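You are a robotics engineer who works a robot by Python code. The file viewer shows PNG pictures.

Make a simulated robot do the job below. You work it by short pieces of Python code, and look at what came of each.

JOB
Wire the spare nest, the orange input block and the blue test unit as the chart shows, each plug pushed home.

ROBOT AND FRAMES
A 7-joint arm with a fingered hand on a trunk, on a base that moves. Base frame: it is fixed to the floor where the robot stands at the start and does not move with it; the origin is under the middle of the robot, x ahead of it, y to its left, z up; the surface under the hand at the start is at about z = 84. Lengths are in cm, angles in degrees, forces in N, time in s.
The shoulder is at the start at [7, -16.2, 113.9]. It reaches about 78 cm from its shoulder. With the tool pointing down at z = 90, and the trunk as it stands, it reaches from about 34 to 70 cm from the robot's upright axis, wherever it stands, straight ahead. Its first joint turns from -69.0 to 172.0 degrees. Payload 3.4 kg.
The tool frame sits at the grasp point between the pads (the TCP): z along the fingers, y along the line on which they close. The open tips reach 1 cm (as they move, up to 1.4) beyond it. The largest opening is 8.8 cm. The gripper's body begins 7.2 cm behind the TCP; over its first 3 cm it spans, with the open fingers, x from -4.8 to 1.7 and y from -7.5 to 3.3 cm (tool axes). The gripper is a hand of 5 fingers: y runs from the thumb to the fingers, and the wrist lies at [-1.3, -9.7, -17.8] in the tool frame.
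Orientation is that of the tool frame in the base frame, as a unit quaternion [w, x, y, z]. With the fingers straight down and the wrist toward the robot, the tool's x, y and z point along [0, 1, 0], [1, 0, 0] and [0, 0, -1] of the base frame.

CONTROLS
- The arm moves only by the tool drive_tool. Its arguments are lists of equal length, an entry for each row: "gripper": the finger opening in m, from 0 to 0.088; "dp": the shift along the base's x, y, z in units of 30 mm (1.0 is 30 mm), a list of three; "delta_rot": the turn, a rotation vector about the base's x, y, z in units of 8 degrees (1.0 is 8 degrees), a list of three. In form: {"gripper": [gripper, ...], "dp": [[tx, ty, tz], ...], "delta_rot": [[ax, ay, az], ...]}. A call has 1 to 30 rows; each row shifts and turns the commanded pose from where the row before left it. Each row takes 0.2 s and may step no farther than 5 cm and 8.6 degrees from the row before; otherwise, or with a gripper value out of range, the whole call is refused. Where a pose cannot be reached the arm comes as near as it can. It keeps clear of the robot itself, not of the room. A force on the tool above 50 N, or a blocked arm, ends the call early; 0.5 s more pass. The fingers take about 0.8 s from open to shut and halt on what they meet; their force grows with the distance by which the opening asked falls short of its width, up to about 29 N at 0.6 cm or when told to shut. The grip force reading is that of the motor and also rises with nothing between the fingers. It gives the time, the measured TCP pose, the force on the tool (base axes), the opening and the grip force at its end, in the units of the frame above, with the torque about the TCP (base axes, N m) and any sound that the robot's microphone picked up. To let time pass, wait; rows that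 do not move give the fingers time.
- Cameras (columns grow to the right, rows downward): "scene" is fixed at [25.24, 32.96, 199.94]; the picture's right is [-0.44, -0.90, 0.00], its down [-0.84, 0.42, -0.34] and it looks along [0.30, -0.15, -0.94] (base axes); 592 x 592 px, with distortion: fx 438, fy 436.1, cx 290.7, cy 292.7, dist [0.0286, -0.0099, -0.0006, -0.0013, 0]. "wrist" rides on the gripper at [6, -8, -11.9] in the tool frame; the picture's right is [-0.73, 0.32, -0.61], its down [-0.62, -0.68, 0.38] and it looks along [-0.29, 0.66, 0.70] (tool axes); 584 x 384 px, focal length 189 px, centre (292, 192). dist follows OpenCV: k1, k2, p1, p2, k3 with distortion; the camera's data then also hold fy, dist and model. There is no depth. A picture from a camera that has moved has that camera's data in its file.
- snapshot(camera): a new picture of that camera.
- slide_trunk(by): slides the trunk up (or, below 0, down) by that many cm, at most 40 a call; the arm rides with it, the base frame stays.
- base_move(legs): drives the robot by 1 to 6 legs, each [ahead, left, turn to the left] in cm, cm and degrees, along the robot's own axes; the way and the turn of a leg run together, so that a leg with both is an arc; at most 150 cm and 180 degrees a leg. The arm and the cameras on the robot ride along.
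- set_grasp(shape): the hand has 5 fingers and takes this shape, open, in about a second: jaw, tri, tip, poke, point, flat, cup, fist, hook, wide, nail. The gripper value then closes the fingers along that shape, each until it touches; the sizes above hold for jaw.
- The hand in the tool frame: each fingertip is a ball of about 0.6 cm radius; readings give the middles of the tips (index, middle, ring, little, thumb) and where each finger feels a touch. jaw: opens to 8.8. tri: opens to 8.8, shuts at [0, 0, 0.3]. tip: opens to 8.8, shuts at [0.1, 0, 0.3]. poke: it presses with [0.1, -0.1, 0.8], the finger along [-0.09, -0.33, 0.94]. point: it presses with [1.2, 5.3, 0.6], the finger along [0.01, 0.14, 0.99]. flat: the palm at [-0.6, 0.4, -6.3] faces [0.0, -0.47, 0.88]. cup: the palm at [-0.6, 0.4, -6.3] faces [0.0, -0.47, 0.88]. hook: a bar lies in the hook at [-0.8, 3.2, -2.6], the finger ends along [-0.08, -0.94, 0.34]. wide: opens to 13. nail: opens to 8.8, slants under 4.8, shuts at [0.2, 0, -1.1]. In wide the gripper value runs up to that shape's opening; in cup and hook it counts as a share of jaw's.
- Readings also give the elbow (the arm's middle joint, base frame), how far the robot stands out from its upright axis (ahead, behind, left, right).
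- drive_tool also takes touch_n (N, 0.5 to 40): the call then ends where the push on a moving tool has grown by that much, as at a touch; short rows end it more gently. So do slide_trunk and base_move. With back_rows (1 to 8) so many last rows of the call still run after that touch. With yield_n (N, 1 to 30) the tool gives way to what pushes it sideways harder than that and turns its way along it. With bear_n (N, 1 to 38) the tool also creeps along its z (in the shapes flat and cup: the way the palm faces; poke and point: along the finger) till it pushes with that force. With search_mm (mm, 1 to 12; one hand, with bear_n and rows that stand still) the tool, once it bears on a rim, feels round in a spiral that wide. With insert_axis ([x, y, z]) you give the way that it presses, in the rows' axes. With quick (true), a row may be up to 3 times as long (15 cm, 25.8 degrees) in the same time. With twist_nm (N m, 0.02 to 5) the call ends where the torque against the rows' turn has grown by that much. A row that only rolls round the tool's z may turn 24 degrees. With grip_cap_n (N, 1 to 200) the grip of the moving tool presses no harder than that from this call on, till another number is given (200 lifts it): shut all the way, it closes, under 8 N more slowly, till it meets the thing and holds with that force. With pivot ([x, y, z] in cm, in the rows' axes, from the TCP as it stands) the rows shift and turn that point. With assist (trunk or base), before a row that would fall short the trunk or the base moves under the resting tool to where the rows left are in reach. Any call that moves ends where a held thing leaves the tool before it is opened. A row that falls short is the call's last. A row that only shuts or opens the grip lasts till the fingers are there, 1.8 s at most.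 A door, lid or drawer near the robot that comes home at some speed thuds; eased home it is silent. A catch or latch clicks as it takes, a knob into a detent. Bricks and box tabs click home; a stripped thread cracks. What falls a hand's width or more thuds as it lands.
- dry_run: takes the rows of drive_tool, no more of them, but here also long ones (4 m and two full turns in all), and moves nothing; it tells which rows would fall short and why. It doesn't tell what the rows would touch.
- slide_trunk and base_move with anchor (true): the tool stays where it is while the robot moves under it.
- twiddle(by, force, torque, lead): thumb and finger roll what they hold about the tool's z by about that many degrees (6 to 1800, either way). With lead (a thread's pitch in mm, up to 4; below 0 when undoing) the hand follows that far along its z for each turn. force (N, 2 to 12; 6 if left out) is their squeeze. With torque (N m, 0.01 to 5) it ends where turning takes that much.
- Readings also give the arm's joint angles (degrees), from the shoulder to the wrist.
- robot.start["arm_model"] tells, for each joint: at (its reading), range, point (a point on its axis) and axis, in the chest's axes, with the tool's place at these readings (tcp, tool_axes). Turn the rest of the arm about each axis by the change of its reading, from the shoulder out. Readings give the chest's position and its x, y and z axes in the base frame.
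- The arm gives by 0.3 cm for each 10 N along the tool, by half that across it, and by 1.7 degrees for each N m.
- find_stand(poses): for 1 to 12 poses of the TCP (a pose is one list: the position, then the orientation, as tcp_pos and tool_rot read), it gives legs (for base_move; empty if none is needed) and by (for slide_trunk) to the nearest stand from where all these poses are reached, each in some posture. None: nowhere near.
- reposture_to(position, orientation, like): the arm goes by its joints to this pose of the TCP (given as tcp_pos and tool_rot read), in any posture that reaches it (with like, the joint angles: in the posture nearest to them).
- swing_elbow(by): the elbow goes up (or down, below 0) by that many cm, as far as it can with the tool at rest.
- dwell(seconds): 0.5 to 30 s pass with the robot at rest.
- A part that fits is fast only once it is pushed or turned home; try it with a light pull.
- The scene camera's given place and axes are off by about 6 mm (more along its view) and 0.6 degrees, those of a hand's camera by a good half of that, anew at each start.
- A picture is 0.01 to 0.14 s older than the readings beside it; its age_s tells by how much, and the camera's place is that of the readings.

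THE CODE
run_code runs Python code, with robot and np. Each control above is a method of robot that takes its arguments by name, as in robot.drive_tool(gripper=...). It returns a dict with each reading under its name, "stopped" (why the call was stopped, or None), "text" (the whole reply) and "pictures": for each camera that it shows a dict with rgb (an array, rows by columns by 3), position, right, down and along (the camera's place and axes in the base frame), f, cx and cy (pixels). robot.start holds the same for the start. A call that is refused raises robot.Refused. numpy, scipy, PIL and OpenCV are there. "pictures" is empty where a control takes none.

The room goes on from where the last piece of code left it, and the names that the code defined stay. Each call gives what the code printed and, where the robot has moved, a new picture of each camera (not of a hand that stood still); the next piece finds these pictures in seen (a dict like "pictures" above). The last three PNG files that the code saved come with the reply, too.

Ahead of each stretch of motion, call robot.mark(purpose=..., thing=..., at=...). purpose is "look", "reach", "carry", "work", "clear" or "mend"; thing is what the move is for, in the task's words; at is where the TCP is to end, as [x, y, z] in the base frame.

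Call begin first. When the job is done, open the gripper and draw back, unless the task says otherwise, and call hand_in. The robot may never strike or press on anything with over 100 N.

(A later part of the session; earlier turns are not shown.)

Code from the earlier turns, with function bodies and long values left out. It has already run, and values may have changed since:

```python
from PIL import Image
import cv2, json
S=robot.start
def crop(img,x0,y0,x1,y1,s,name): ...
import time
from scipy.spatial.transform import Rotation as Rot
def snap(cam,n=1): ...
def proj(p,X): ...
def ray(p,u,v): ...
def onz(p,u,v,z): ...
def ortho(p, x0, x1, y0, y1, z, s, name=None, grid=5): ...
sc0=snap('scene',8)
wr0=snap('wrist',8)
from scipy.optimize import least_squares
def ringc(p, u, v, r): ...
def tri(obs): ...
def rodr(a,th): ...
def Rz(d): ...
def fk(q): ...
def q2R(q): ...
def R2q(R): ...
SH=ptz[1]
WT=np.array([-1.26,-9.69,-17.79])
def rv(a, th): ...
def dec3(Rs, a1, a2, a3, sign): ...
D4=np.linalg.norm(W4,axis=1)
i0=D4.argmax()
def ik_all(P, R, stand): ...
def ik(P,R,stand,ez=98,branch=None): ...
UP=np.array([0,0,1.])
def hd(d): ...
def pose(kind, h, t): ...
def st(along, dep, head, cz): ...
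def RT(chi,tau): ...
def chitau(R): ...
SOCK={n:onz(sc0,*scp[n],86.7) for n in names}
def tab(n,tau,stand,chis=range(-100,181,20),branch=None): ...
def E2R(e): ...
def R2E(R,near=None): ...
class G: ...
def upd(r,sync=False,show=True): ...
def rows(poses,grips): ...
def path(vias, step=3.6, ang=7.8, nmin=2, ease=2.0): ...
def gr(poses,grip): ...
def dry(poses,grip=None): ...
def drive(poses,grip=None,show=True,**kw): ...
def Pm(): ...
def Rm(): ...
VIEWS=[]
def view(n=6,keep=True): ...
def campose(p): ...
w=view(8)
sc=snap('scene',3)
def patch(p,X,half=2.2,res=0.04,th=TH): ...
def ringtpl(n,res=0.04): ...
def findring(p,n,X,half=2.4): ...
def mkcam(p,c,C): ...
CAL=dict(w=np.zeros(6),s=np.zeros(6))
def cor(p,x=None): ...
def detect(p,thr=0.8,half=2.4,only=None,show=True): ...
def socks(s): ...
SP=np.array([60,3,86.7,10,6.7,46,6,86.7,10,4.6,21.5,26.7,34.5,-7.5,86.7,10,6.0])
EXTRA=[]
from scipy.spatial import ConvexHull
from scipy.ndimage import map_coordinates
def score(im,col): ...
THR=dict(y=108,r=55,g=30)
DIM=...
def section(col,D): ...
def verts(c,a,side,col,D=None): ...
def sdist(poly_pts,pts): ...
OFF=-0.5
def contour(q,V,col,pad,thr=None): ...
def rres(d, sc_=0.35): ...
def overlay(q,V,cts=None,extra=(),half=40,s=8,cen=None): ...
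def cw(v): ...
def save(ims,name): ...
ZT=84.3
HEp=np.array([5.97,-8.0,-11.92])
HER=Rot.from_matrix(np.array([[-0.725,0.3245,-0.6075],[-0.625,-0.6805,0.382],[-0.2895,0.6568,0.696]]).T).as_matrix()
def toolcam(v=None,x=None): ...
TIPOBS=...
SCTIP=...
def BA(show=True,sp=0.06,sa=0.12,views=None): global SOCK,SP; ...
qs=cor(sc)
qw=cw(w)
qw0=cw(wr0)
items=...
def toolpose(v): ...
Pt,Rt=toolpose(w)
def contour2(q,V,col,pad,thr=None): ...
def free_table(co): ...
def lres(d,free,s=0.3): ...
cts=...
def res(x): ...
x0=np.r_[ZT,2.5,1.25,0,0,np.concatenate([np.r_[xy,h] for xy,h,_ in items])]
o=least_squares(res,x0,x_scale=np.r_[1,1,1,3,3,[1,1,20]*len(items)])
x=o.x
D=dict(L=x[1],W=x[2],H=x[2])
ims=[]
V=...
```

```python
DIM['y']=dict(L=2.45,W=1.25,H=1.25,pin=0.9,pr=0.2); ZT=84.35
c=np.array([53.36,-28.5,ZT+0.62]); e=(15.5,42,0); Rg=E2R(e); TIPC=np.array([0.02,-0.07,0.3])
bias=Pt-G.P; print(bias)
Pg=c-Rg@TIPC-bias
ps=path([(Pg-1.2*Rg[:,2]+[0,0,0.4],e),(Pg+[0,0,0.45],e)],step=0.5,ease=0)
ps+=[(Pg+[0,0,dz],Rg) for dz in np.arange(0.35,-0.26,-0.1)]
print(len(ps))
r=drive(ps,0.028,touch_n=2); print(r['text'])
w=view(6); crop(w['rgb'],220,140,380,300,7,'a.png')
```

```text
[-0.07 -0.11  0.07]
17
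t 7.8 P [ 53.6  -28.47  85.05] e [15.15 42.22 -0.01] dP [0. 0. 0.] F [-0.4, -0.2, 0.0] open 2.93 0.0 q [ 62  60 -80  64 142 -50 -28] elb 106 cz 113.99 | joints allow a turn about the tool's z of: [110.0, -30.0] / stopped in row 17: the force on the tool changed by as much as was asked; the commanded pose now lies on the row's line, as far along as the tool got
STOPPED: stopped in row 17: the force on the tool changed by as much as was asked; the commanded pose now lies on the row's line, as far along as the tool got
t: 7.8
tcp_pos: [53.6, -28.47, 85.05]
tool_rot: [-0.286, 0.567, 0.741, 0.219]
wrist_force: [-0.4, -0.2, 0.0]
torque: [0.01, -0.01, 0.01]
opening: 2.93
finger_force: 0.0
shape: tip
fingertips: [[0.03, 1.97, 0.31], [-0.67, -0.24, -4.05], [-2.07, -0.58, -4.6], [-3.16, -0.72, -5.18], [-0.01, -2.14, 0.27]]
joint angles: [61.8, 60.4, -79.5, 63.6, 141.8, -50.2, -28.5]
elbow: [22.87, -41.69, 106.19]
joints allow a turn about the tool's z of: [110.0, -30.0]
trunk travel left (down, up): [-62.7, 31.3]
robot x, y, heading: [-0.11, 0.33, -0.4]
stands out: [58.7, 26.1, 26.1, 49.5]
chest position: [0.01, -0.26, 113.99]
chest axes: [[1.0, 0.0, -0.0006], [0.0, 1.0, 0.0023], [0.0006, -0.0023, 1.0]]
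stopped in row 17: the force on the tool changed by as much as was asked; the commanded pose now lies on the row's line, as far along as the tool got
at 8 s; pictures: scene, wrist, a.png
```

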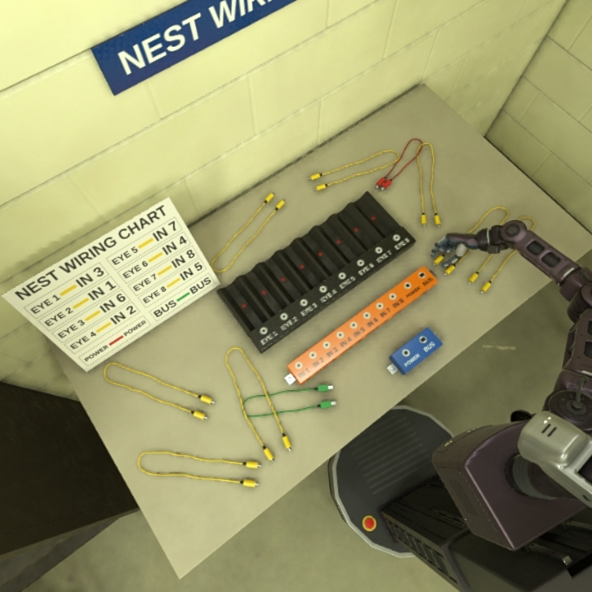

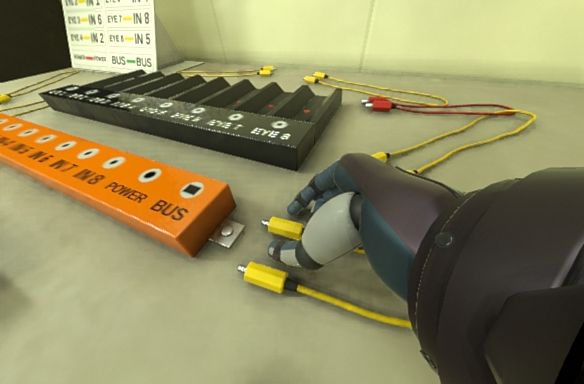

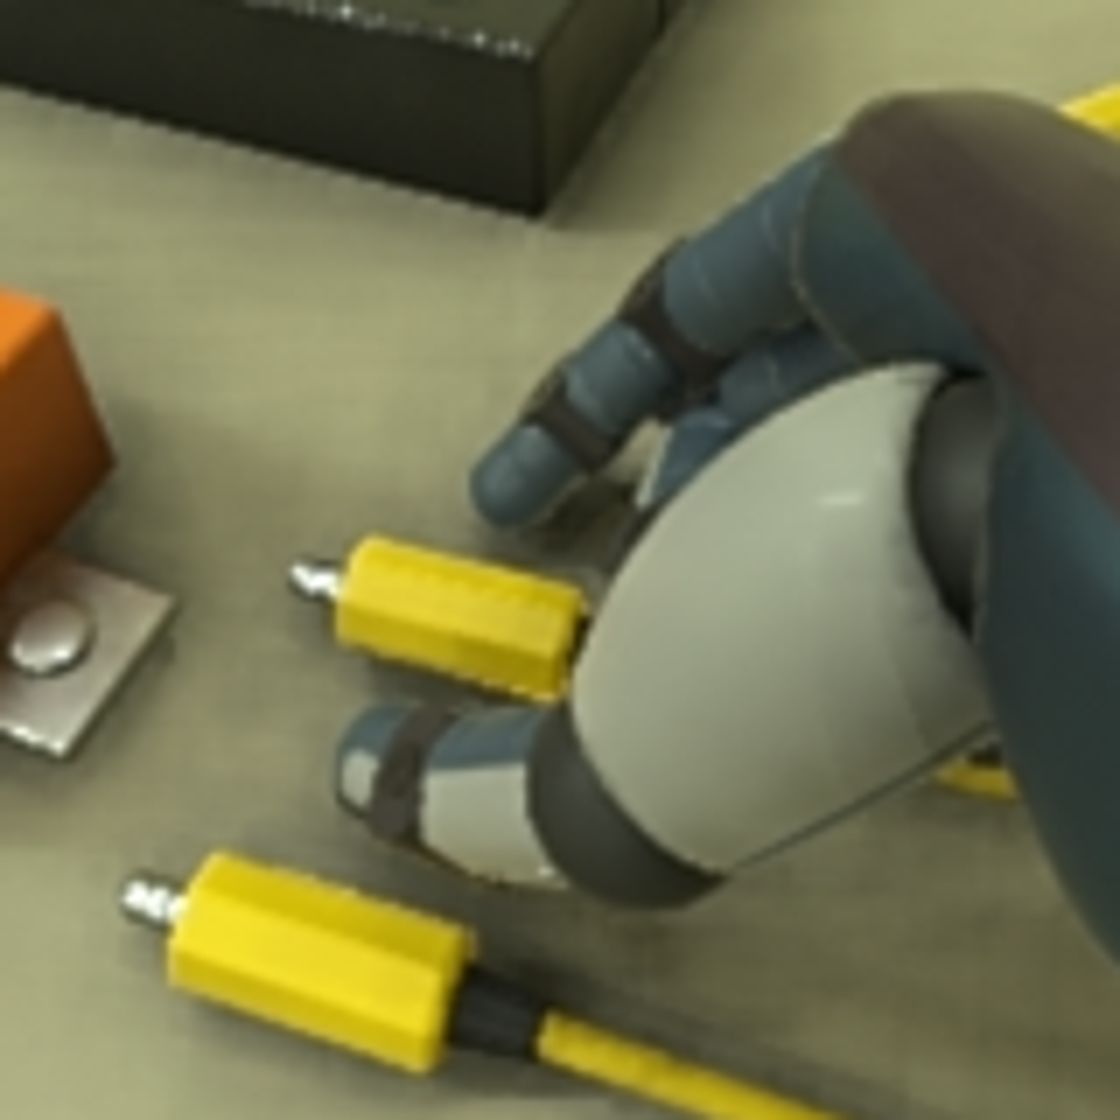

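```python
detect(w,0.9,show=False); BA(); Pt,Rt=toolpose(w); print(Pt,R2E(Rt),w['dx'])
wopen=w
r=drive([(G.P+[0,0,0.08],G.R)],0.0); print(r['text'])
w=view(6,keep=False); crop(w['rgb'],220,140,380,300,7,'a.png')
```

```text
SP [60.    2.91 87.39 10.18  6.68 46.28  5.91 87.17 10.19  4.59 21.54 26.83 34.56 -7.77 87.59 10.11  5.98] 
sd [0.1  0.09 0.09 0.15 0.02 0.1  0.09 0.08 0.15 0.01 0.06 0.07 0.08 0.08 0.12 0.2  0.03] 
w [ 0.06 -0.08 -0.43 -0.19 -0.15 -0.06] [0.05 0.06 0.1  0.14 0.13 0.12] 
s [-0.05 -0.08 -0.38  0.44 -0.04 -0.1 ] 
rms [0.03 0.03 0.04 0.04] cost 12.459201067215702
[ 53.55 -28.63  85.01] [15.07 42.19 -0.03] [ 0.03 -0.02 -0.08 -0.09 -0.08  0.02]
t 9.6 P [ 53.54 -28.57  85.13] e [15.12 42.14 -0.08] dP [-0.06 -0.1   0.  ] F [-0.9, -0.3, 1.4] open 0.64 28.6 q [ 62  61 -80  64 142 -50 -28] elb 106 cz 113.99 | touch: [[0.03, 0.55, 0.29], -, -, -, [0.02, -0.71, 0.25]] / joints allow a turn about the tool's z of: [110.0, -30.0]
t: 9.6
tcp_pos: [53.54, -28.57, 85.13]
tool_rot: [-0.285, 0.567, 0.741, 0.219]
wrist_force: [-0.9, -0.3, 1.4]
torque: [0.0, 0.03, -0.04]
opening: 0.64
finger_force: 28.6
shape: tip
fingertips: [[0.03, 0.85, 0.37], [-0.71, -0.34, -4.52], [-2.11, -0.52, -5.08], [-3.0, -0.74, -5.51], [-0.05, -0.97, 0.19]]
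touch: [[0.03, 0.55, 0.29], -, -, -, [0.02, -0.71, 0.25]]
joint angles: [61.8, 60.6, -79.5, 63.6, 141.9, -50.2, -28.5]
elbow: [22.87, -41.69, 106.19]
joints allow a turn about the tool's z of: [110.0, -30.0]
trunk travel left (down, up): [-62.7, 31.3]
robot x, y, heading: [-0.11, 0.33, -0.4]
stands out: [58.6, 26.1, 26.1, 49.6]
chest position: [-0.01, -0.25, 113.99]
chest axes: [[1.0, 0.0, -0.0004], [0.0, 1.0, 0.0022], [0.0004, -0.0022, 1.0]]
at 10 s; pictures: scene, wrist, a.png
```

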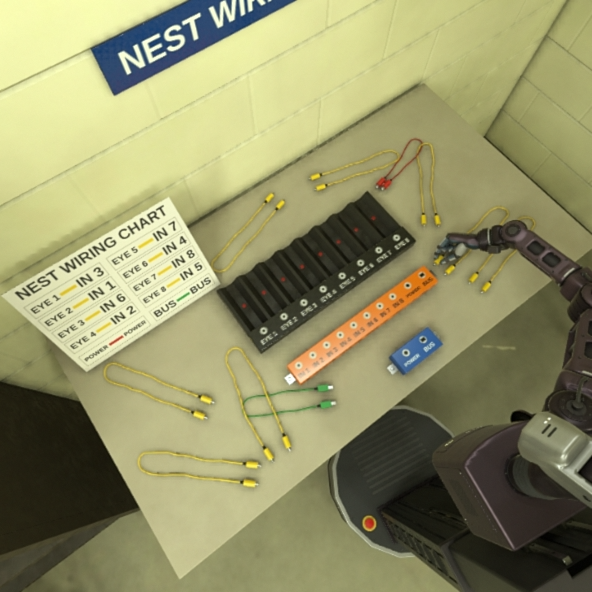

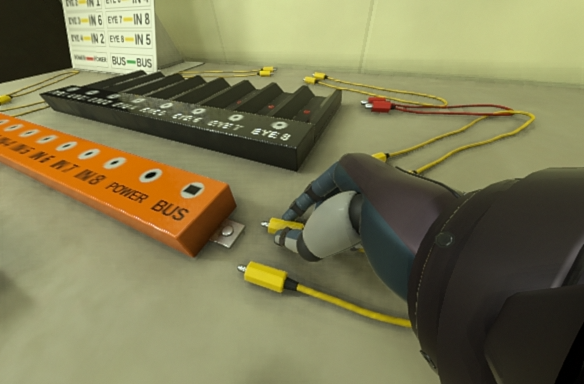

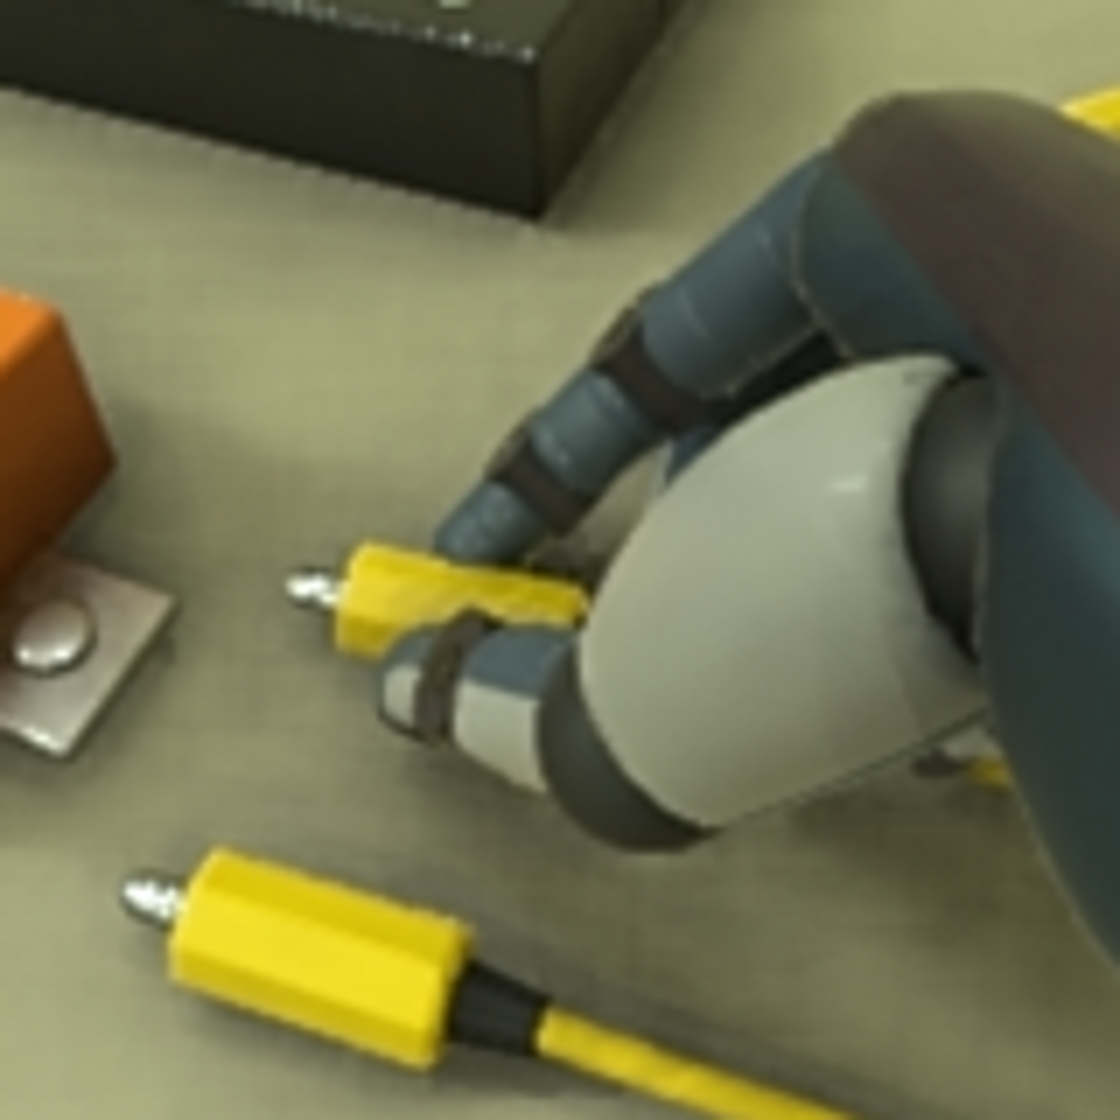

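```python
G.c=np.array([0.02,-0.08,0.27]); G.a=np.array([np.cos(np.radians(42)),0,np.sin(np.radians(42))]); G.col='y'
def tip_t(): return G.c+G.a*(DIM[G.col]['L']/2+DIM[G.col]['pin'])
def insR(chi):
    # tool orientation with the held plug pointing down and tool y heading chi
    a=G.a; y=np.array([0,1.,0]); y=y-(y@a)*a; y/=np.linalg.norm(y)
    return np.c_[-UP,hd(chi),np.cross(-UP,hd(chi))]@np.c_[a,y,np.cross(a,y)].T
Ri=insR(108); ei=R2E(Ri,100); Ph=SOCK['E7']+[0,0,1.8]-Ri@tip_t(); print(Ph,ei)
P0=G.P.copy(); e0=G.e.copy()
ps=path([(P0+[0,0,4],e0+[2,-4,0]),((P0+Ph)/2*[1,1,0]+[0,0,96],(e0+ei)/2),(Ph+[0,0,2.5],ei+[-3,3,0]),(Ph,ei)])
print(len(ps),dry(ps)['text'])
```

```text
[ 62.74 -13.51  91.51] [108. -48.  -0.]
20 every row is in reach
fingertips at the last pose, as now bent (base frame): [[62.5, -12.7, 91.2], [60.0, -14.6, 95.0], [60.5, -14.8, 96.5], [60.8, -14.8, 97.5], [63.1, -14.4, 91.4]]
at 10 s; pictures: scene, wrist
```

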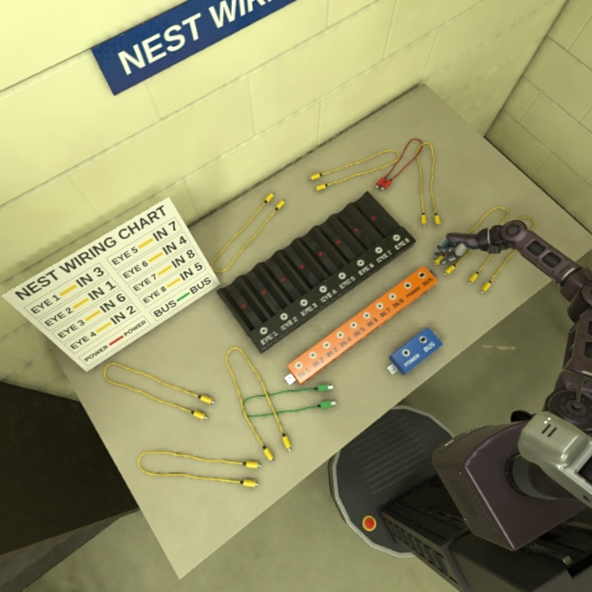

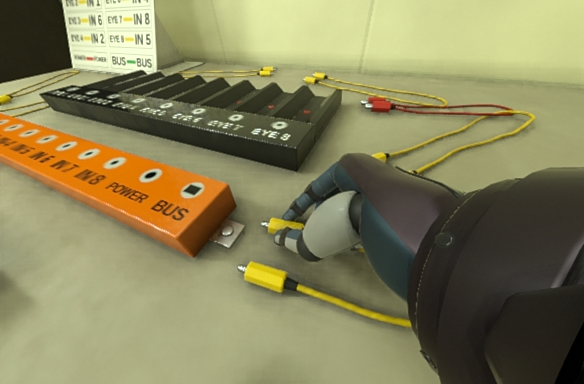

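```python
wgrip=w
robot.mark(purpose='carry',thing='yellow lead, plug to EYE 7',at=(Ph-[0,0,2.7]).tolist())
r=drive(ps); print(r['fingertips'])
w=view(8); crop(w['rgb'],200,150,360,310,7,'a.png')
sc=snap('scene',3); crop(sc['rgb'],340,180,560,350,6,'b.png')
```

```text
t 11.7 P [ 55.93 -24.57  94.87] e [43.26 13.06 -0.11] dP [0. 0. 0.] F [-0.7, 0.1, 0.0] open 0.01 8.8 q [ 84  56 -84  74 114 -62 -28] elb 112 cz 114.21 | joints allow a turn about the tool's z of: [130.0, -30.0] / heard: thud / stopped in row 9: the held thing left the tool; the commanded pose is now the measured one
STOPPED: stopped in row 9: the held thing left the tool; the commanded pose is now the measured one
[[0.16, -0.2, 0.24], [-0.68, -0.29, -4.04], [-2.13, -0.59, -4.71], [-3.0, -0.74, -5.14], [-0.6, -0.1, 0.07]]
at 12 s; pictures: scene, wrist, a.png, b.png
```

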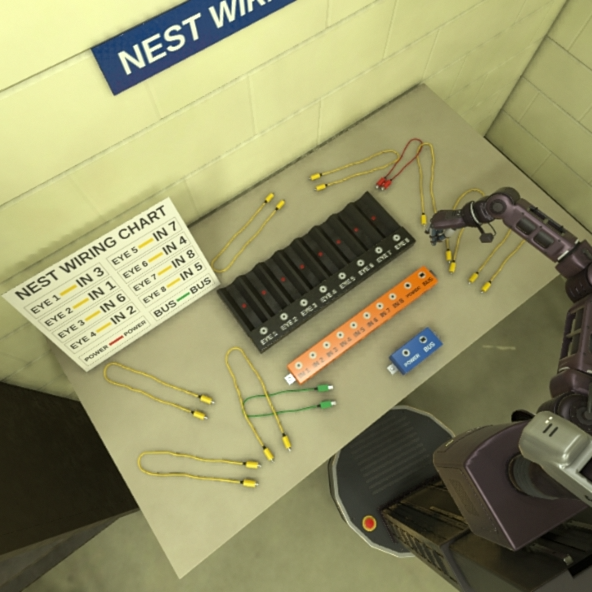

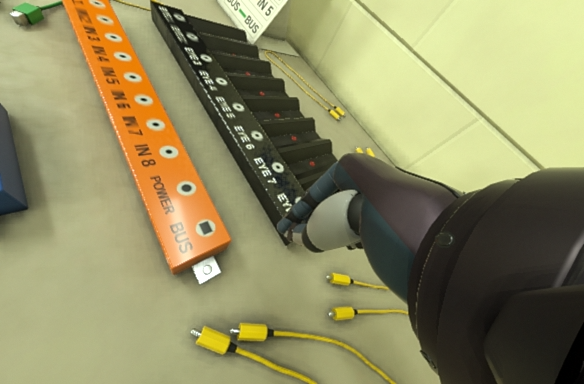

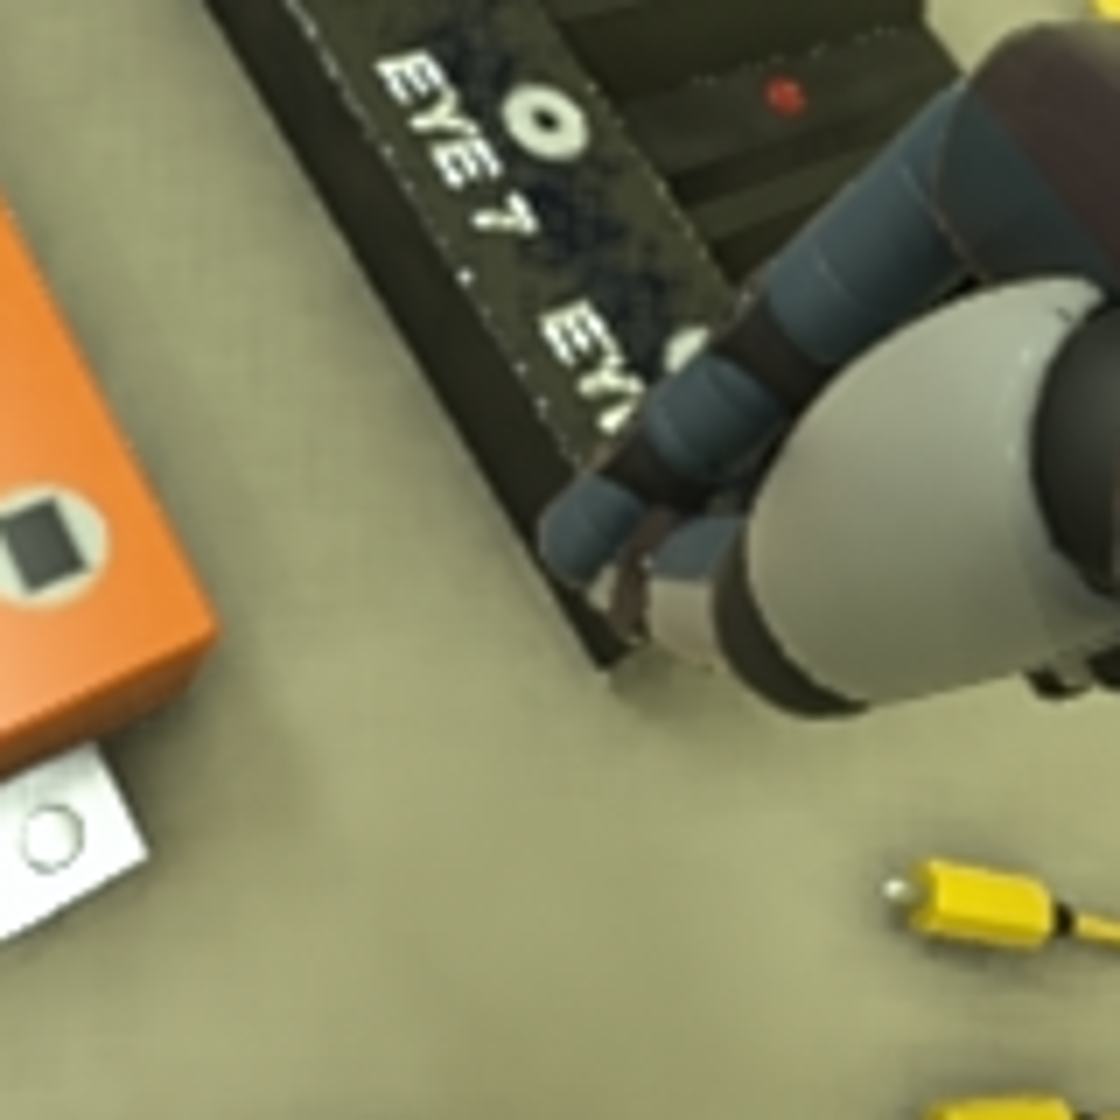

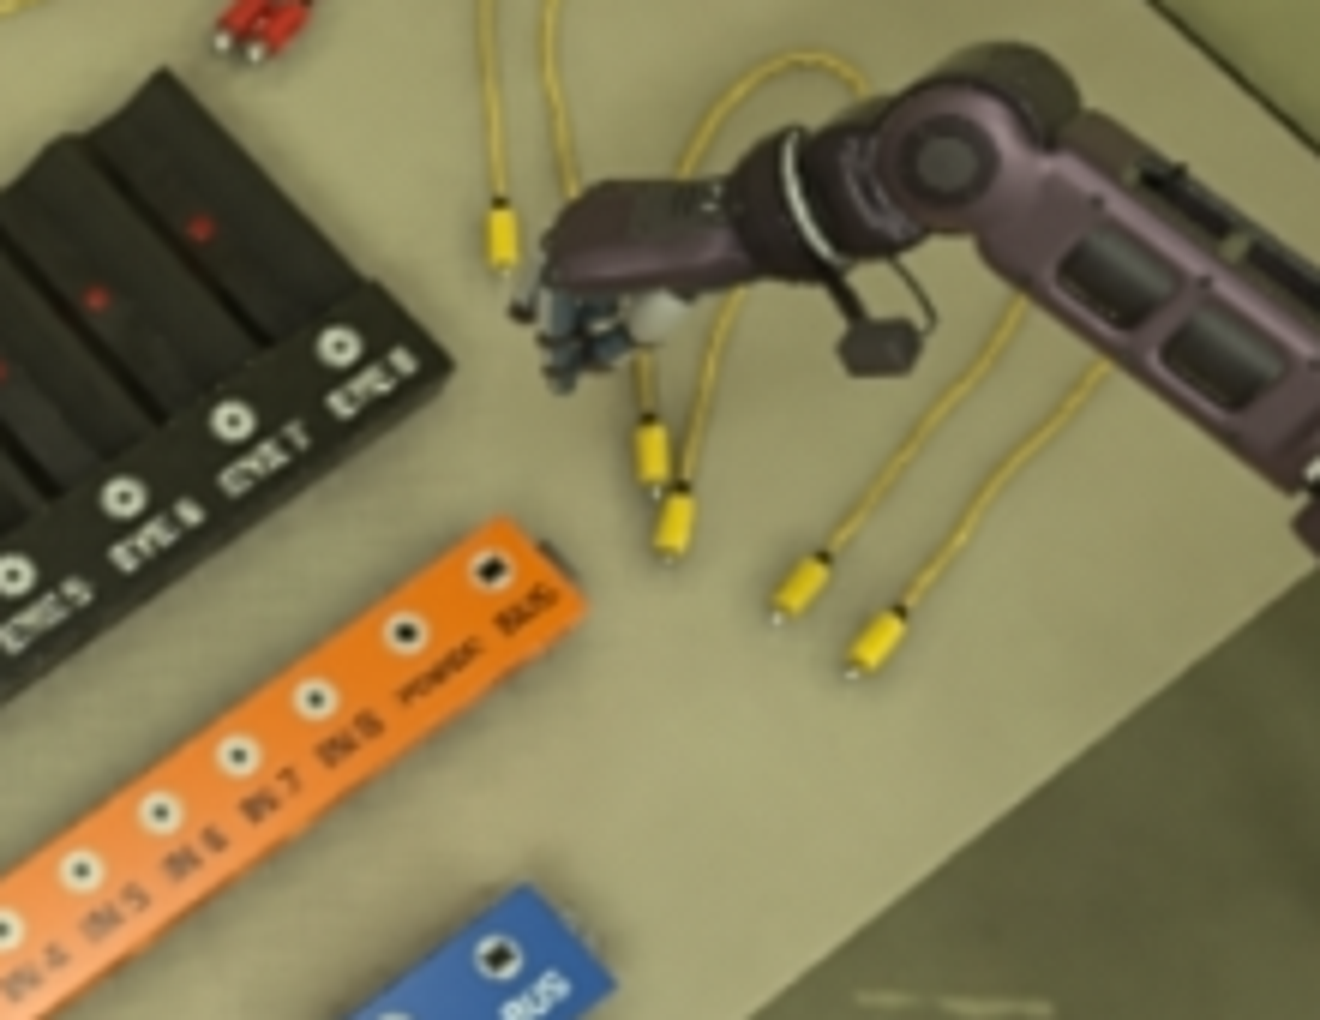

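```python
detect(w,0.93,show=False); BA(); print(w['dx'])
def blobs(q,col,z,minarea=0.8):
    # rough plug places: thick coloured spots in a top view of the table
    s=10; x0,x1,y0,y1=10,110,-70,75
    im=ortho(q,x0,x1,y0,y1,z,s,grid=0); m=(score(im,col)>THR[col]+15).astype(np.uint8)
    m=cv2.morphologyEx(m,cv2.MORPH_OPEN,cv2.getStructuringElement(cv2.MORPH_ELLIPSE,(8,8)))
    n,lab,stt,cen=cv2.connectedComponentsWithStats(m); out=[]
    for i in range(1,n):
        if not(minarea*s*s<stt[i,4]<9*s*s): continue
        rr,cc=np.nonzero(lab==i); X=np.c_[x1-rr/s,y1-cc/s]; c=X.mean(0); ev,evec=np.linalg.eigh(np.cov(X.T)); a=np.r_[evec[:,1],0]
        dk=[np.mean([cv2.getRectSubPix(im,(3,3),((y1-p[1])*s,(x1-p[0])*s)).mean() for p in (np.r_[c,0]+sg*d*a for d in(1.5,1.7,1.9))]) for sg in(1,-1)]
        if dk[0]<dk[1]: a=-a
        out.append((c,np.degrees(np.arctan2(a[1],a[0])),stt[i,4]/s/s))
    return out
def fitplug(vs,xy,h,col='y',z=None,free_z=False,pitch=False,name='a.png',pad=0.7,half=40):
    D=DIM[col]; z=ZT+D['H']/2 if z is None else z; x=np.r_[xy[:2],h,z,0.]
    def mk(x):
        a=hd(x[2])*np.cos(np.radians(x[4]))+UP*np.sin(np.radians(x[4])); return np.r_[x[:2],x[3]],a,verts(np.r_[x[:2],x[3]],a,hd(x[2]+90),col)
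    for it in range(2):
        V=mk(x)[2]; cs=[contour2(q,V,col,(pad if it==0 else 0.35)*q['f']/np.linalg.norm(V.mean(0)-q['position'])) for q in vs]
        def res(x):
            V=mk(x)[2]
            return np.concatenate([lres(sdist(proj(q,V)+OFF,c[0])-(0.05 if 'dist' in q else 0.2),free_table(c[1])|('dist' in q)) for q,c in zip(vs,cs) if c is not None]+[[(x[3]-z)*(0.1 if free_z else 300),x[4]*(0.02 if pitch else 10)]])
        o=least_squares(res,x,x_scale=[1,1,20,1,20]); x=o.x
    c,a,V=mk(x)
    ims=[overlay(q,V,None if k is None else k[0][::3],[(c+a*(D['L']/2+D['pin']-D['pr']),D['pr'])],half=half//(2 if 'dist' in q else 1),s=(14 if 'dist' in q else 7)) for q,k in zip(vs,cs)]
    if name: save(ims,name)
    print('plug',c,'heading %.1f pitch %.1f rms %.2f'%(x[2],x[4],np.sqrt(2*o.cost/len(o.fun))))
    return c,x[2]
qs=cor(sc); qw=cw(w)
for b in blobs(qs,'y',ZT+.6): print(b)
```

```text
SP [59.99  2.94 87.36 10.19  6.68 46.27  5.94 87.16 10.2   4.59 21.55 26.84 34.54 -7.74 87.59 10.12  5.98] 
sd [0.09 0.09 0.09 0.14 0.02 0.1  0.09 0.08 0.14 0.01 0.06 0.07 0.08 0.07 0.11 0.19 0.03] 
w [ 0.05 -0.1  -0.47 -0.22 -0.13 -0.06] [0.04 0.05 0.09 0.11 0.12 0.11] 
s [-0.11 -0.09 -0.42  0.42 -0.03 -0.11] 
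rms [0.03 0.03 0.04 0.04 0.03] cost 15.456247594555554
[ 0.02  0.02 -0.1   0.01  0.06 -0.01]
(array([95.85, 45.48]), np.float64(100.61677572543618), np.float64(4.529999999999999))
(array([94.57, -9.57]), np.float64(89.33937510771618), np.float64(3.9))
(array([94.09,  6.43]), np.float64(-61.057354706739886), np.float64(3.69))
(array([91.42, 69.65]), np.float64(-79.57280582161684), np.float64(4.04))
(array([90.41,  4.52]), np.float64(-61.70743326466625), np.float64(3.5799999999999996))
(array([90.41, -9.31]), np.float64(89.64161432532124), np.float64(3.84))
(array([90.38, 44.55]), np.float64(-79.87515557101666), np.float64(3.6799999999999997))
(array([86.14, 67.69]), np.float64(-78.98122875339125), np.float64(3.4799999999999995))
(array([85.32, 43.64]), np.float64(100.4271620631281), np.float64(3.05))
(array([81.22, 66.03]), np.float64(100.0338645213804), np.float64(2.88))
(array([80.68, 42.69]), np.float64(-79.73788511637227), np.float64(2.32))
(array([76.68, 64.53]), np.float64(100.01632795452885), np.float64(2.37))
(array([ 66.82, -31.55]), np.float64(148.25310352321756), np.float64(3.37))
(array([ 53.51, -31.73]), np.float64(149.01089004288804), np.float64(2.94))
(array([ 49.9 , -30.66]), np.float64(133.45805771172834), np.float64(3.1))
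(array([46.68, 46.88]), np.float64(-137.9815235501852), np.float64(3.28))
(array([ 44.55, -34.15]), np.float64(111.94633933403232), np.float64(3.0300000000000002))
(array([43.86, 49.96]), np.float64(-136.19344740101513), np.float64(3.16))
(array([ 40.64, -35.71]), np.float64(111.52489169306799), np.float64(3.34))
(array([28.15, 32.81]), np.float64(178.8458222778075), np.float64(3.3299999999999996))
(array([27.61, 38.08]), np.float64(-172.55628230696567), np.float64(3.21))
(array([27.18, 42.76]), np.float64(-120.98188145541623), np.float64(3.2399999999999998))
(array([23.67, 45.04]), np.float64(-122.57394400571648), np.float64(3.2700000000000005))
at 12 s; pictures: none, as the robot has not moved
```

```python
cA,hA=fitplug([qw,qs],(53.5,-31.7),149,free_z=True,name='a.png')
cB,hB=fitplug([qw,qs],(49.9,-30.7),133,free_z=True,name='b.png')
ortho(qw,42,68,-50,-20,ZT+.6,40,'c.png',grid=2);
```

```text
plug [ 53.24 -31.68  85.08] heading 150.8 pitch 0.0 rms 0.30
plug [ 49.67 -30.56  85.32] heading 135.0 pitch 0.0 rms 0.37
at 12 s; pictures: a.png, b.png, c.png
```

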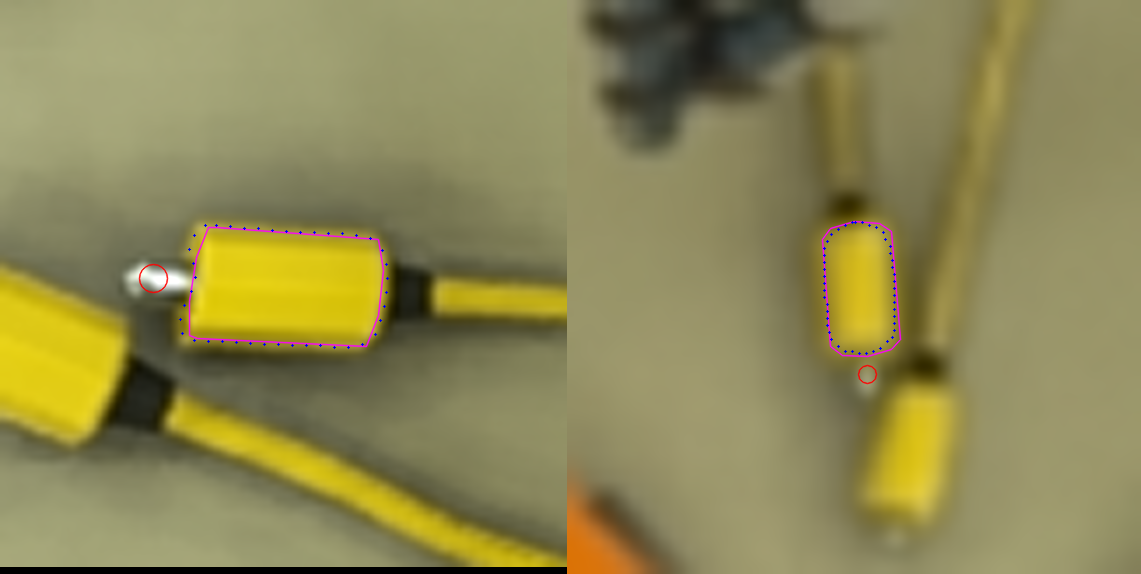

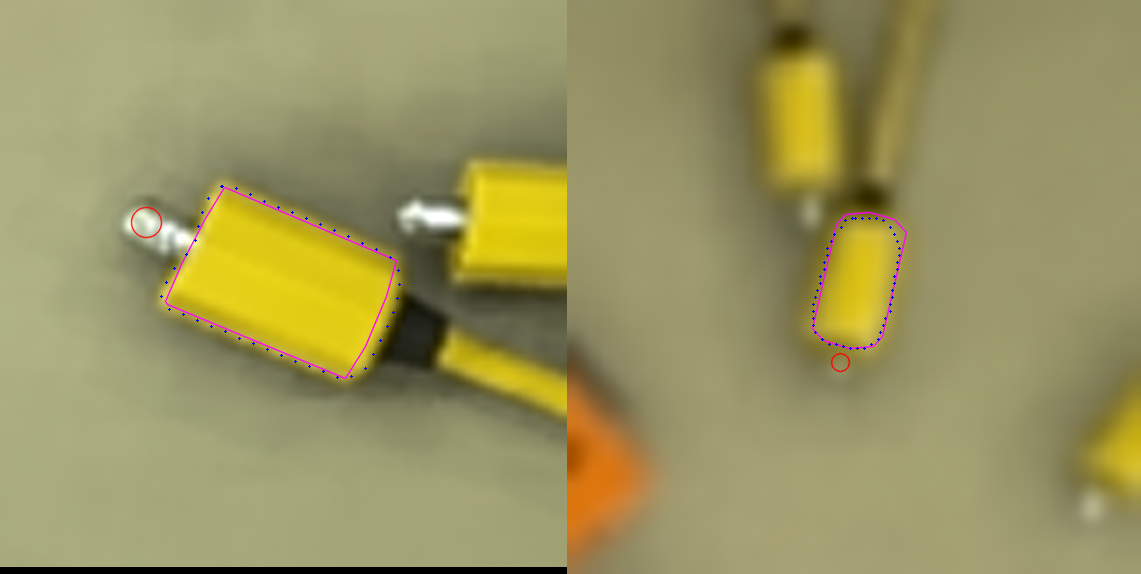

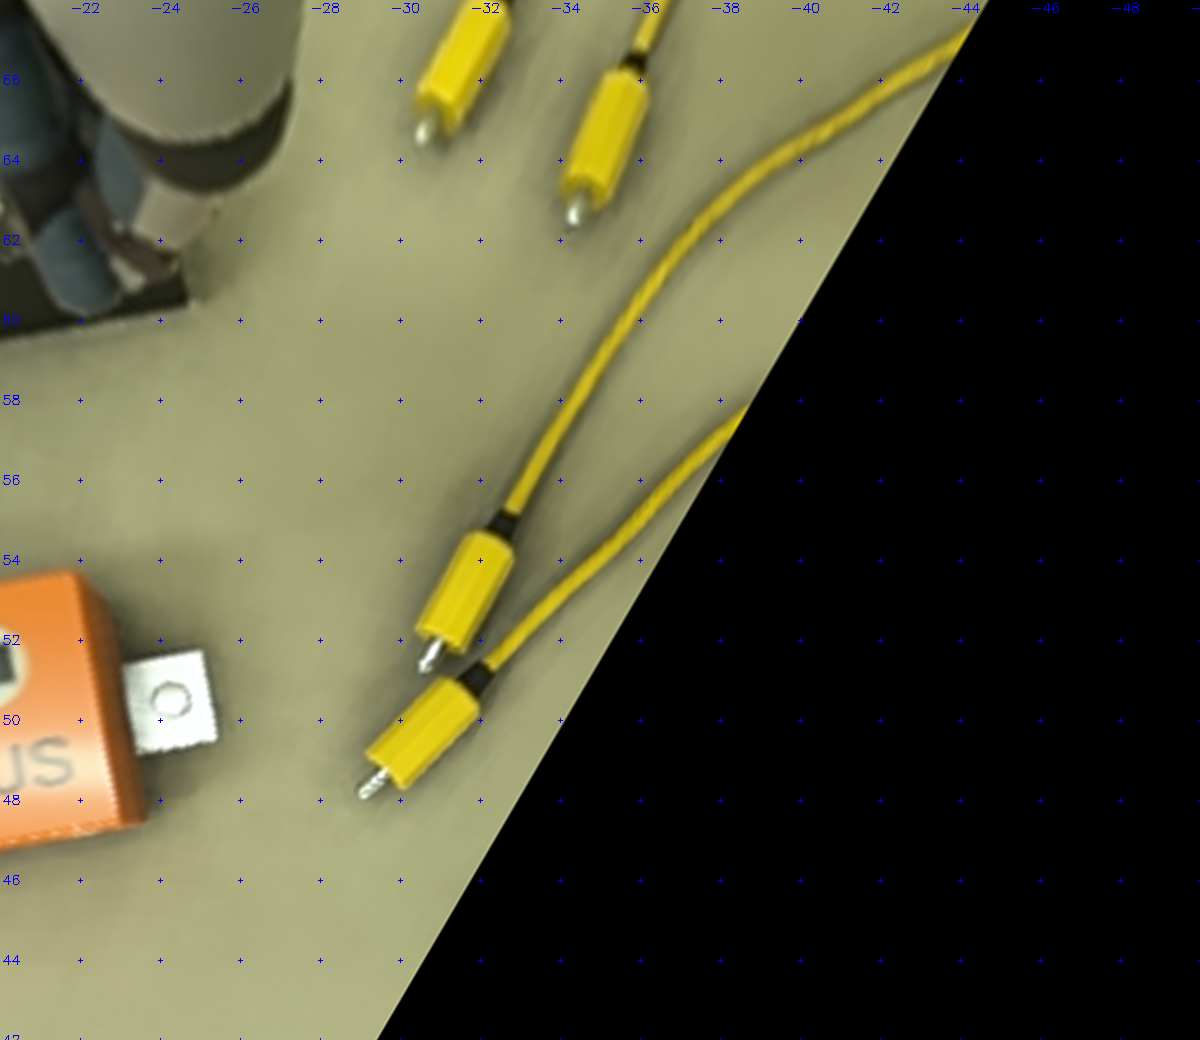

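```python
DIM['y']=dict(L=2.6,W=1.3,H=1.3,pin=1.0,pr=0.2)
def ikb(P,R,stand,ez=99):
    o=ik_all(P,R,stand)
    if o is None:
        Rb=Rz(stand[2]); W=Rb.T@(np.asarray(P)+R@WT-np.array([stand[0],stand[1],stand[3]]))-SH; d=np.linalg.norm(W)
        return -5*max(d-D4[i0],D4[-1]-d),None,None
    q,m,E,Ec=o; m=np.minimum(m,1.0*(q[:,3]-14)); m[(E[:,2]<ez)|(q[:,1]<5)|(q[:,1]>88)|(q[:,5]>-8)|((Ec[:,1]>-15)&(Ec[:,0]<22))]=-90
    i=m.argmax(); return m[i],q[i],E[i]
def pick_a(xy,h): return [(np.r_[xy,85.2],RT(h-90,42))]
def pick_b(xy,h): return [(np.r_[xy,85.2],RT(h+90,-50))]
def ins(n,tau,chis): return [(SOCK[n]+[0,0,2],RT(c,tau)) for c in chis]
def evalst(tasks,stand): return {k:max(ikb(P,R,stand)[0] for P,R in v) for k,v in tasks.items()}
def search(tasks,als,deps,heads,czs,top=6):
    out=[]
    for al in als:
        for dep in deps:
            for hh in heads:
                for cz in czs:
                    s=st(al,dep,hh,cz); m=99
                    for v in tasks.values():
                        m=min(m,max(ikb(P,R,s)[0] for P,R in v))
                        if m<-10: break
                    out.append((m,al,dep,hh,cz))
    out.sort(reverse=True)
    for o in out[:top]: print(np.round(o,0),np.round(st(*o[1:]),1),{k:int(v) for k,v in evalst(tasks,st(*o[1:])).items()})
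T={'A':pick_a((53.2,-31.7),150),'B':pick_a((49.7,-30.6),135),'L8':pick_a((40.6,-35.7),112),'L6a':pick_a((66.7,-31.6),150),'L6b':pick_a((64.6,-35),160)}
for n in('E8','E7','E5','I8','I7','I5'): T[n]=ins(n,-48,(90,105,120))
t0=time.time(); search(T,range(-40,1,8),range(8,25,4),(-20,0,20),(114,124)); print(time.time()-t0)
del T['L6a'],T['L6b']; search(T,range(-40,1,8),range(8,29,4),(-20,0,20),(114,124))
```

```text
[ 10. -24.  12.  20. 124.] [ 15.8 -25.7  20.  124. ] {'A': 37, 'B': 31, 'L8': 16, 'L6a': 18, 'L6b': 10, 'E8': 34, 'E7': 34, 'E5': 45, 'I8': 15, 'I7': 20, 'I5': 29}
[ 10. -24.   8.  20. 124.] [ 19.8 -25.   20.  124. ] {'A': 38, 'B': 25, 'L8': 10, 'L6a': 24, 'L6b': 17, 'E8': 25, 'E7': 26, 'E5': 37, 'I8': 10, 'I7': 15, 'I5': 23}
[  5. -16.   8.  20. 124.] [ 18.4 -17.1  20.  124. ] {'A': 28, 'B': 26, 'L8': 11, 'L6a': 13, 'L6b': 5, 'E8': 29, 'E7': 26, 'E5': 29, 'I8': 5, 'I7': 7, 'I5': 16}
[  1. -24.  16.  20. 114.] [ 11.9 -26.4  20.  114. ] {'A': 32, 'B': 23, 'L8': 1, 'L6a': 14, 'L6b': 5, 'E8': 31, 'E7': 32, 'E5': 43, 'I8': 8, 'I7': 13, 'I5': 27}
[ -1. -16.   8.   0. 114.] [ 18.4 -17.1   0.  114. ] {'A': 26, 'B': 24, 'L8': 7, 'L6a': 11, 'L6b': 1, 'E8': 27, 'E7': 25, 'E5': 31, 'I8': 0, 'I7': 2, 'I5': 14}
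[ -2. -24.  16.  20. 124.] [ 11.9 -26.4  20.  124. ] {'A': 33, 'B': 38, 'L8': 19, 'L6a': 9, 'L6b': -1, 'E8': 43, 'E7': 44, 'E5': 47, 'I8': 21, 'I7': 26, 'I5': 36}
6.100779056549072
[ 24. -24.  24.  20. 124.] [  4.  -27.8  20.  124. ] {'A': 23, 'B': 41, 'L8': 27, 'E8': 55, 'E7': 58, 'E5': 40, 'I8': 36, 'I7': 40, 'I5': 37}
[ 23. -24.  20.  20. 124.] [  8.  -27.1  20.  124. ] {'A': 29, 'B': 44, 'L8': 22, 'E8': 53, 'E7': 54, 'E5': 44, 'I8': 28, 'I7': 32, 'I5': 38}
[ 21. -16.  12.   0. 124.] [ 14.5 -17.8   0.  124. ] {'A': 24, 'B': 39, 'L8': 27, 'E8': 48, 'E7': 47, 'E5': 38, 'I8': 20, 'I7': 23, 'I5': 33}
[ 20. -16.  16.   0. 124.] [ 10.5 -18.5   0.  124. ] {'A': 19, 'B': 36, 'L8': 31, 'E8': 49, 'E7': 53, 'E5': 34, 'I8': 28, 'I7': 30, 'I5': 33}
[ 19. -24.  16.  20. 124.] [ 11.9 -26.4  20.  124. ] {'A': 33, 'B': 38, 'L8': 19, 'E8': 43, 'E7': 44, 'E5': 47, 'I8': 21, 'I7': 26, 'I5': 36}
[ 19. -16.  20.  20. 124.] [  6.6 -19.2  20.  124. ] {'A': 18, 'B': 34, 'L8': 24, 'E8': 47, 'E7': 53, 'E5': 57, 'I8': 24, 'I7': 26, 'I5': 34}
at 12 s; pictures: none, as the robot has not moved
```

```python
T['L6a']=pick_a((66.7,-31.6),150); T['L6b']=pick_a((64.6,-35),160)
for s in [(12,-22,10,114),(12,-22,10,120),(14,-22,10,120),(14,-24,15,121),(10,-24,15,120),(8,-24,15,114),(16,-24,10,122),(16,-22,5,122)]:
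    print(s,{k:int(v) for k,v in evalst(T,s).items()})
poses=[list(map(float,v[len(v)//2][0]))+R2q(v[len(v)//2][1]) for k,v in T.items()]
print(robot.find_stand(poses=poses)['text'])
print(robot.find_stand(poses=poses[:-2])['text'])
```

```text
(12, -22, 10, 114) {'A': 27, 'B': 29, 'L8': 7, 'E8': 36, 'E7': 35, 'E5': 44, 'I8': 9, 'I7': 13, 'I5': 25, 'L6a': 6, 'L6b': -3}
(12, -22, 10, 120) {'A': 28, 'B': 37, 'L8': 16, 'E8': 42, 'E7': 42, 'E5': 44, 'I8': 16, 'I7': 20, 'I5': 31, 'L6a': 0, 'L6b': -1}
(14, -22, 10, 120) {'A': 30, 'B': 33, 'L8': 14, 'E8': 37, 'E7': 37, 'E5': 44, 'I8': 13, 'I7': 17, 'I5': 29, 'L6a': 9, 'L6b': 0}
(14, -24, 15, 121) {'A': 33, 'B': 32, 'L8': 13, 'E8': 36, 'E7': 36, 'E5': 46, 'I8': 13, 'I7': 18, 'I5': 31, 'L6a': 13, 'L6b': 4}
(10, -24, 15, 120) {'A': 28, 'B': 38, 'L8': 16, 'E8': 45, 'E7': 44, 'E5': 46, 'I8': 18, 'I7': 22, 'I5': 34, 'L6a': 0, 'L6b': -4}
(8, -24, 15, 114) {'A': 24, 'B': 35, 'L8': 9, 'E8': 44, 'E7': 43, 'E5': 47, 'I8': 15, 'I7': 19, 'I5': 31, 'L6a': -6, 'L6b': -3}
(16, -24, 10, 122) {'A': 34, 'B': 31, 'L8': 14, 'E8': 36, 'E7': 36, 'E5': 40, 'I8': 15, 'I7': 20, 'I5': 30, 'L6a': 15, 'L6b': 6}
(16, -22, 5, 122) {'A': 30, 'B': 35, 'L8': 16, 'E8': 38, 'E7': 38, 'E5': 38, 'I8': 15, 'I7': 20, 'I5': 30, 'L6a': 10, 'L6b': 1}
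legs: [[30.0, -22.5, 0.0]]
by: 10.0
legs: [[15.0, -22.5, 0.0]]
by: 0.0
at 12 s; pictures: scene, wrist
```

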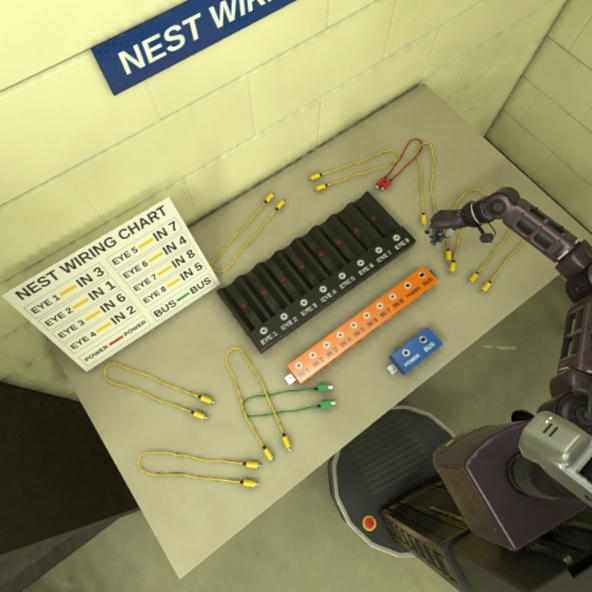

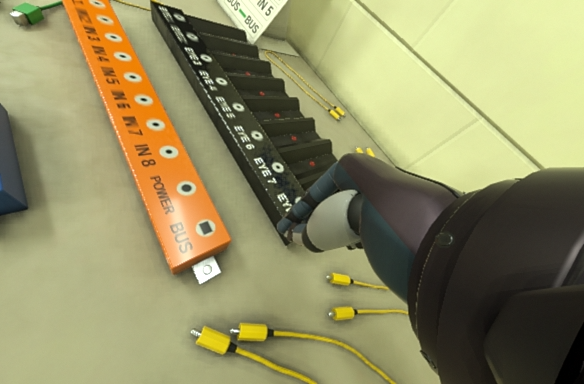

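```python
def stand():
    x,y,h=G.r['robot x, y, heading']; cp=G.r['chest position']; ax=G.r['chest axes'][0]
    return (cp[0],cp[1],np.degrees(np.arctan2(ax[1],ax[0])),cp[2])
def leg(x,y,h,frm=None):
    s=frm or stand(); dh=h-s[2]; d=Rz(-(s[2]+dh/2))@np.array([x-s[0],y-s[1],0]); d/=np.sinc(np.radians(dh)/2/np.pi)
    return [float(d[0]),float(d[1]),float(dh)]
def base(x,y,h,anchor=True,**kw):
    r=robot.base_move(legs=[leg(x,y,h)],anchor=anchor,**kw); upd(r,sync=True); print('stand',np.round(stand(),1),r['robot x, y, heading'],r['stopped']); return r
def trunk(cz,anchor=True):
    r=robot.slide_trunk(by=float(cz-stand()[3]),anchor=anchor); upd(r,sync=True); print(r['stopped']); return r
robot.mark(purpose='mend',thing='yellow lead, dropped plug for EYE 7',at=[53.3,-31.7,85.1])
trunk(120); base(12,-23,10);
```

```text
t 13.4 P [ 56.   -24.48  94.85] e [43.28 12.97  0.1 ] dP [0. 0. 0.] F [-0.8, 0.3, -0.1] open 0.01 29.3 q [ 77  54 -85  71 115 -56 -33] elb 115 cz 119.85 | 
None
t 19.2 P [ 55.99 -24.21  94.92] e [43.26 12.81 -0.1 ] dP [0. 0. 0.] F [-0.4, 0.4, 0.3] open 0.01 29.2 q [ 78  59 -94 124  62 -46  44] elb 116 cz 119.93 | 
stand [ 12.  -22.8  10.1 119.9] [11.72, -22.46, 10.2] None
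at 19 s; pictures: scene, wrist
```

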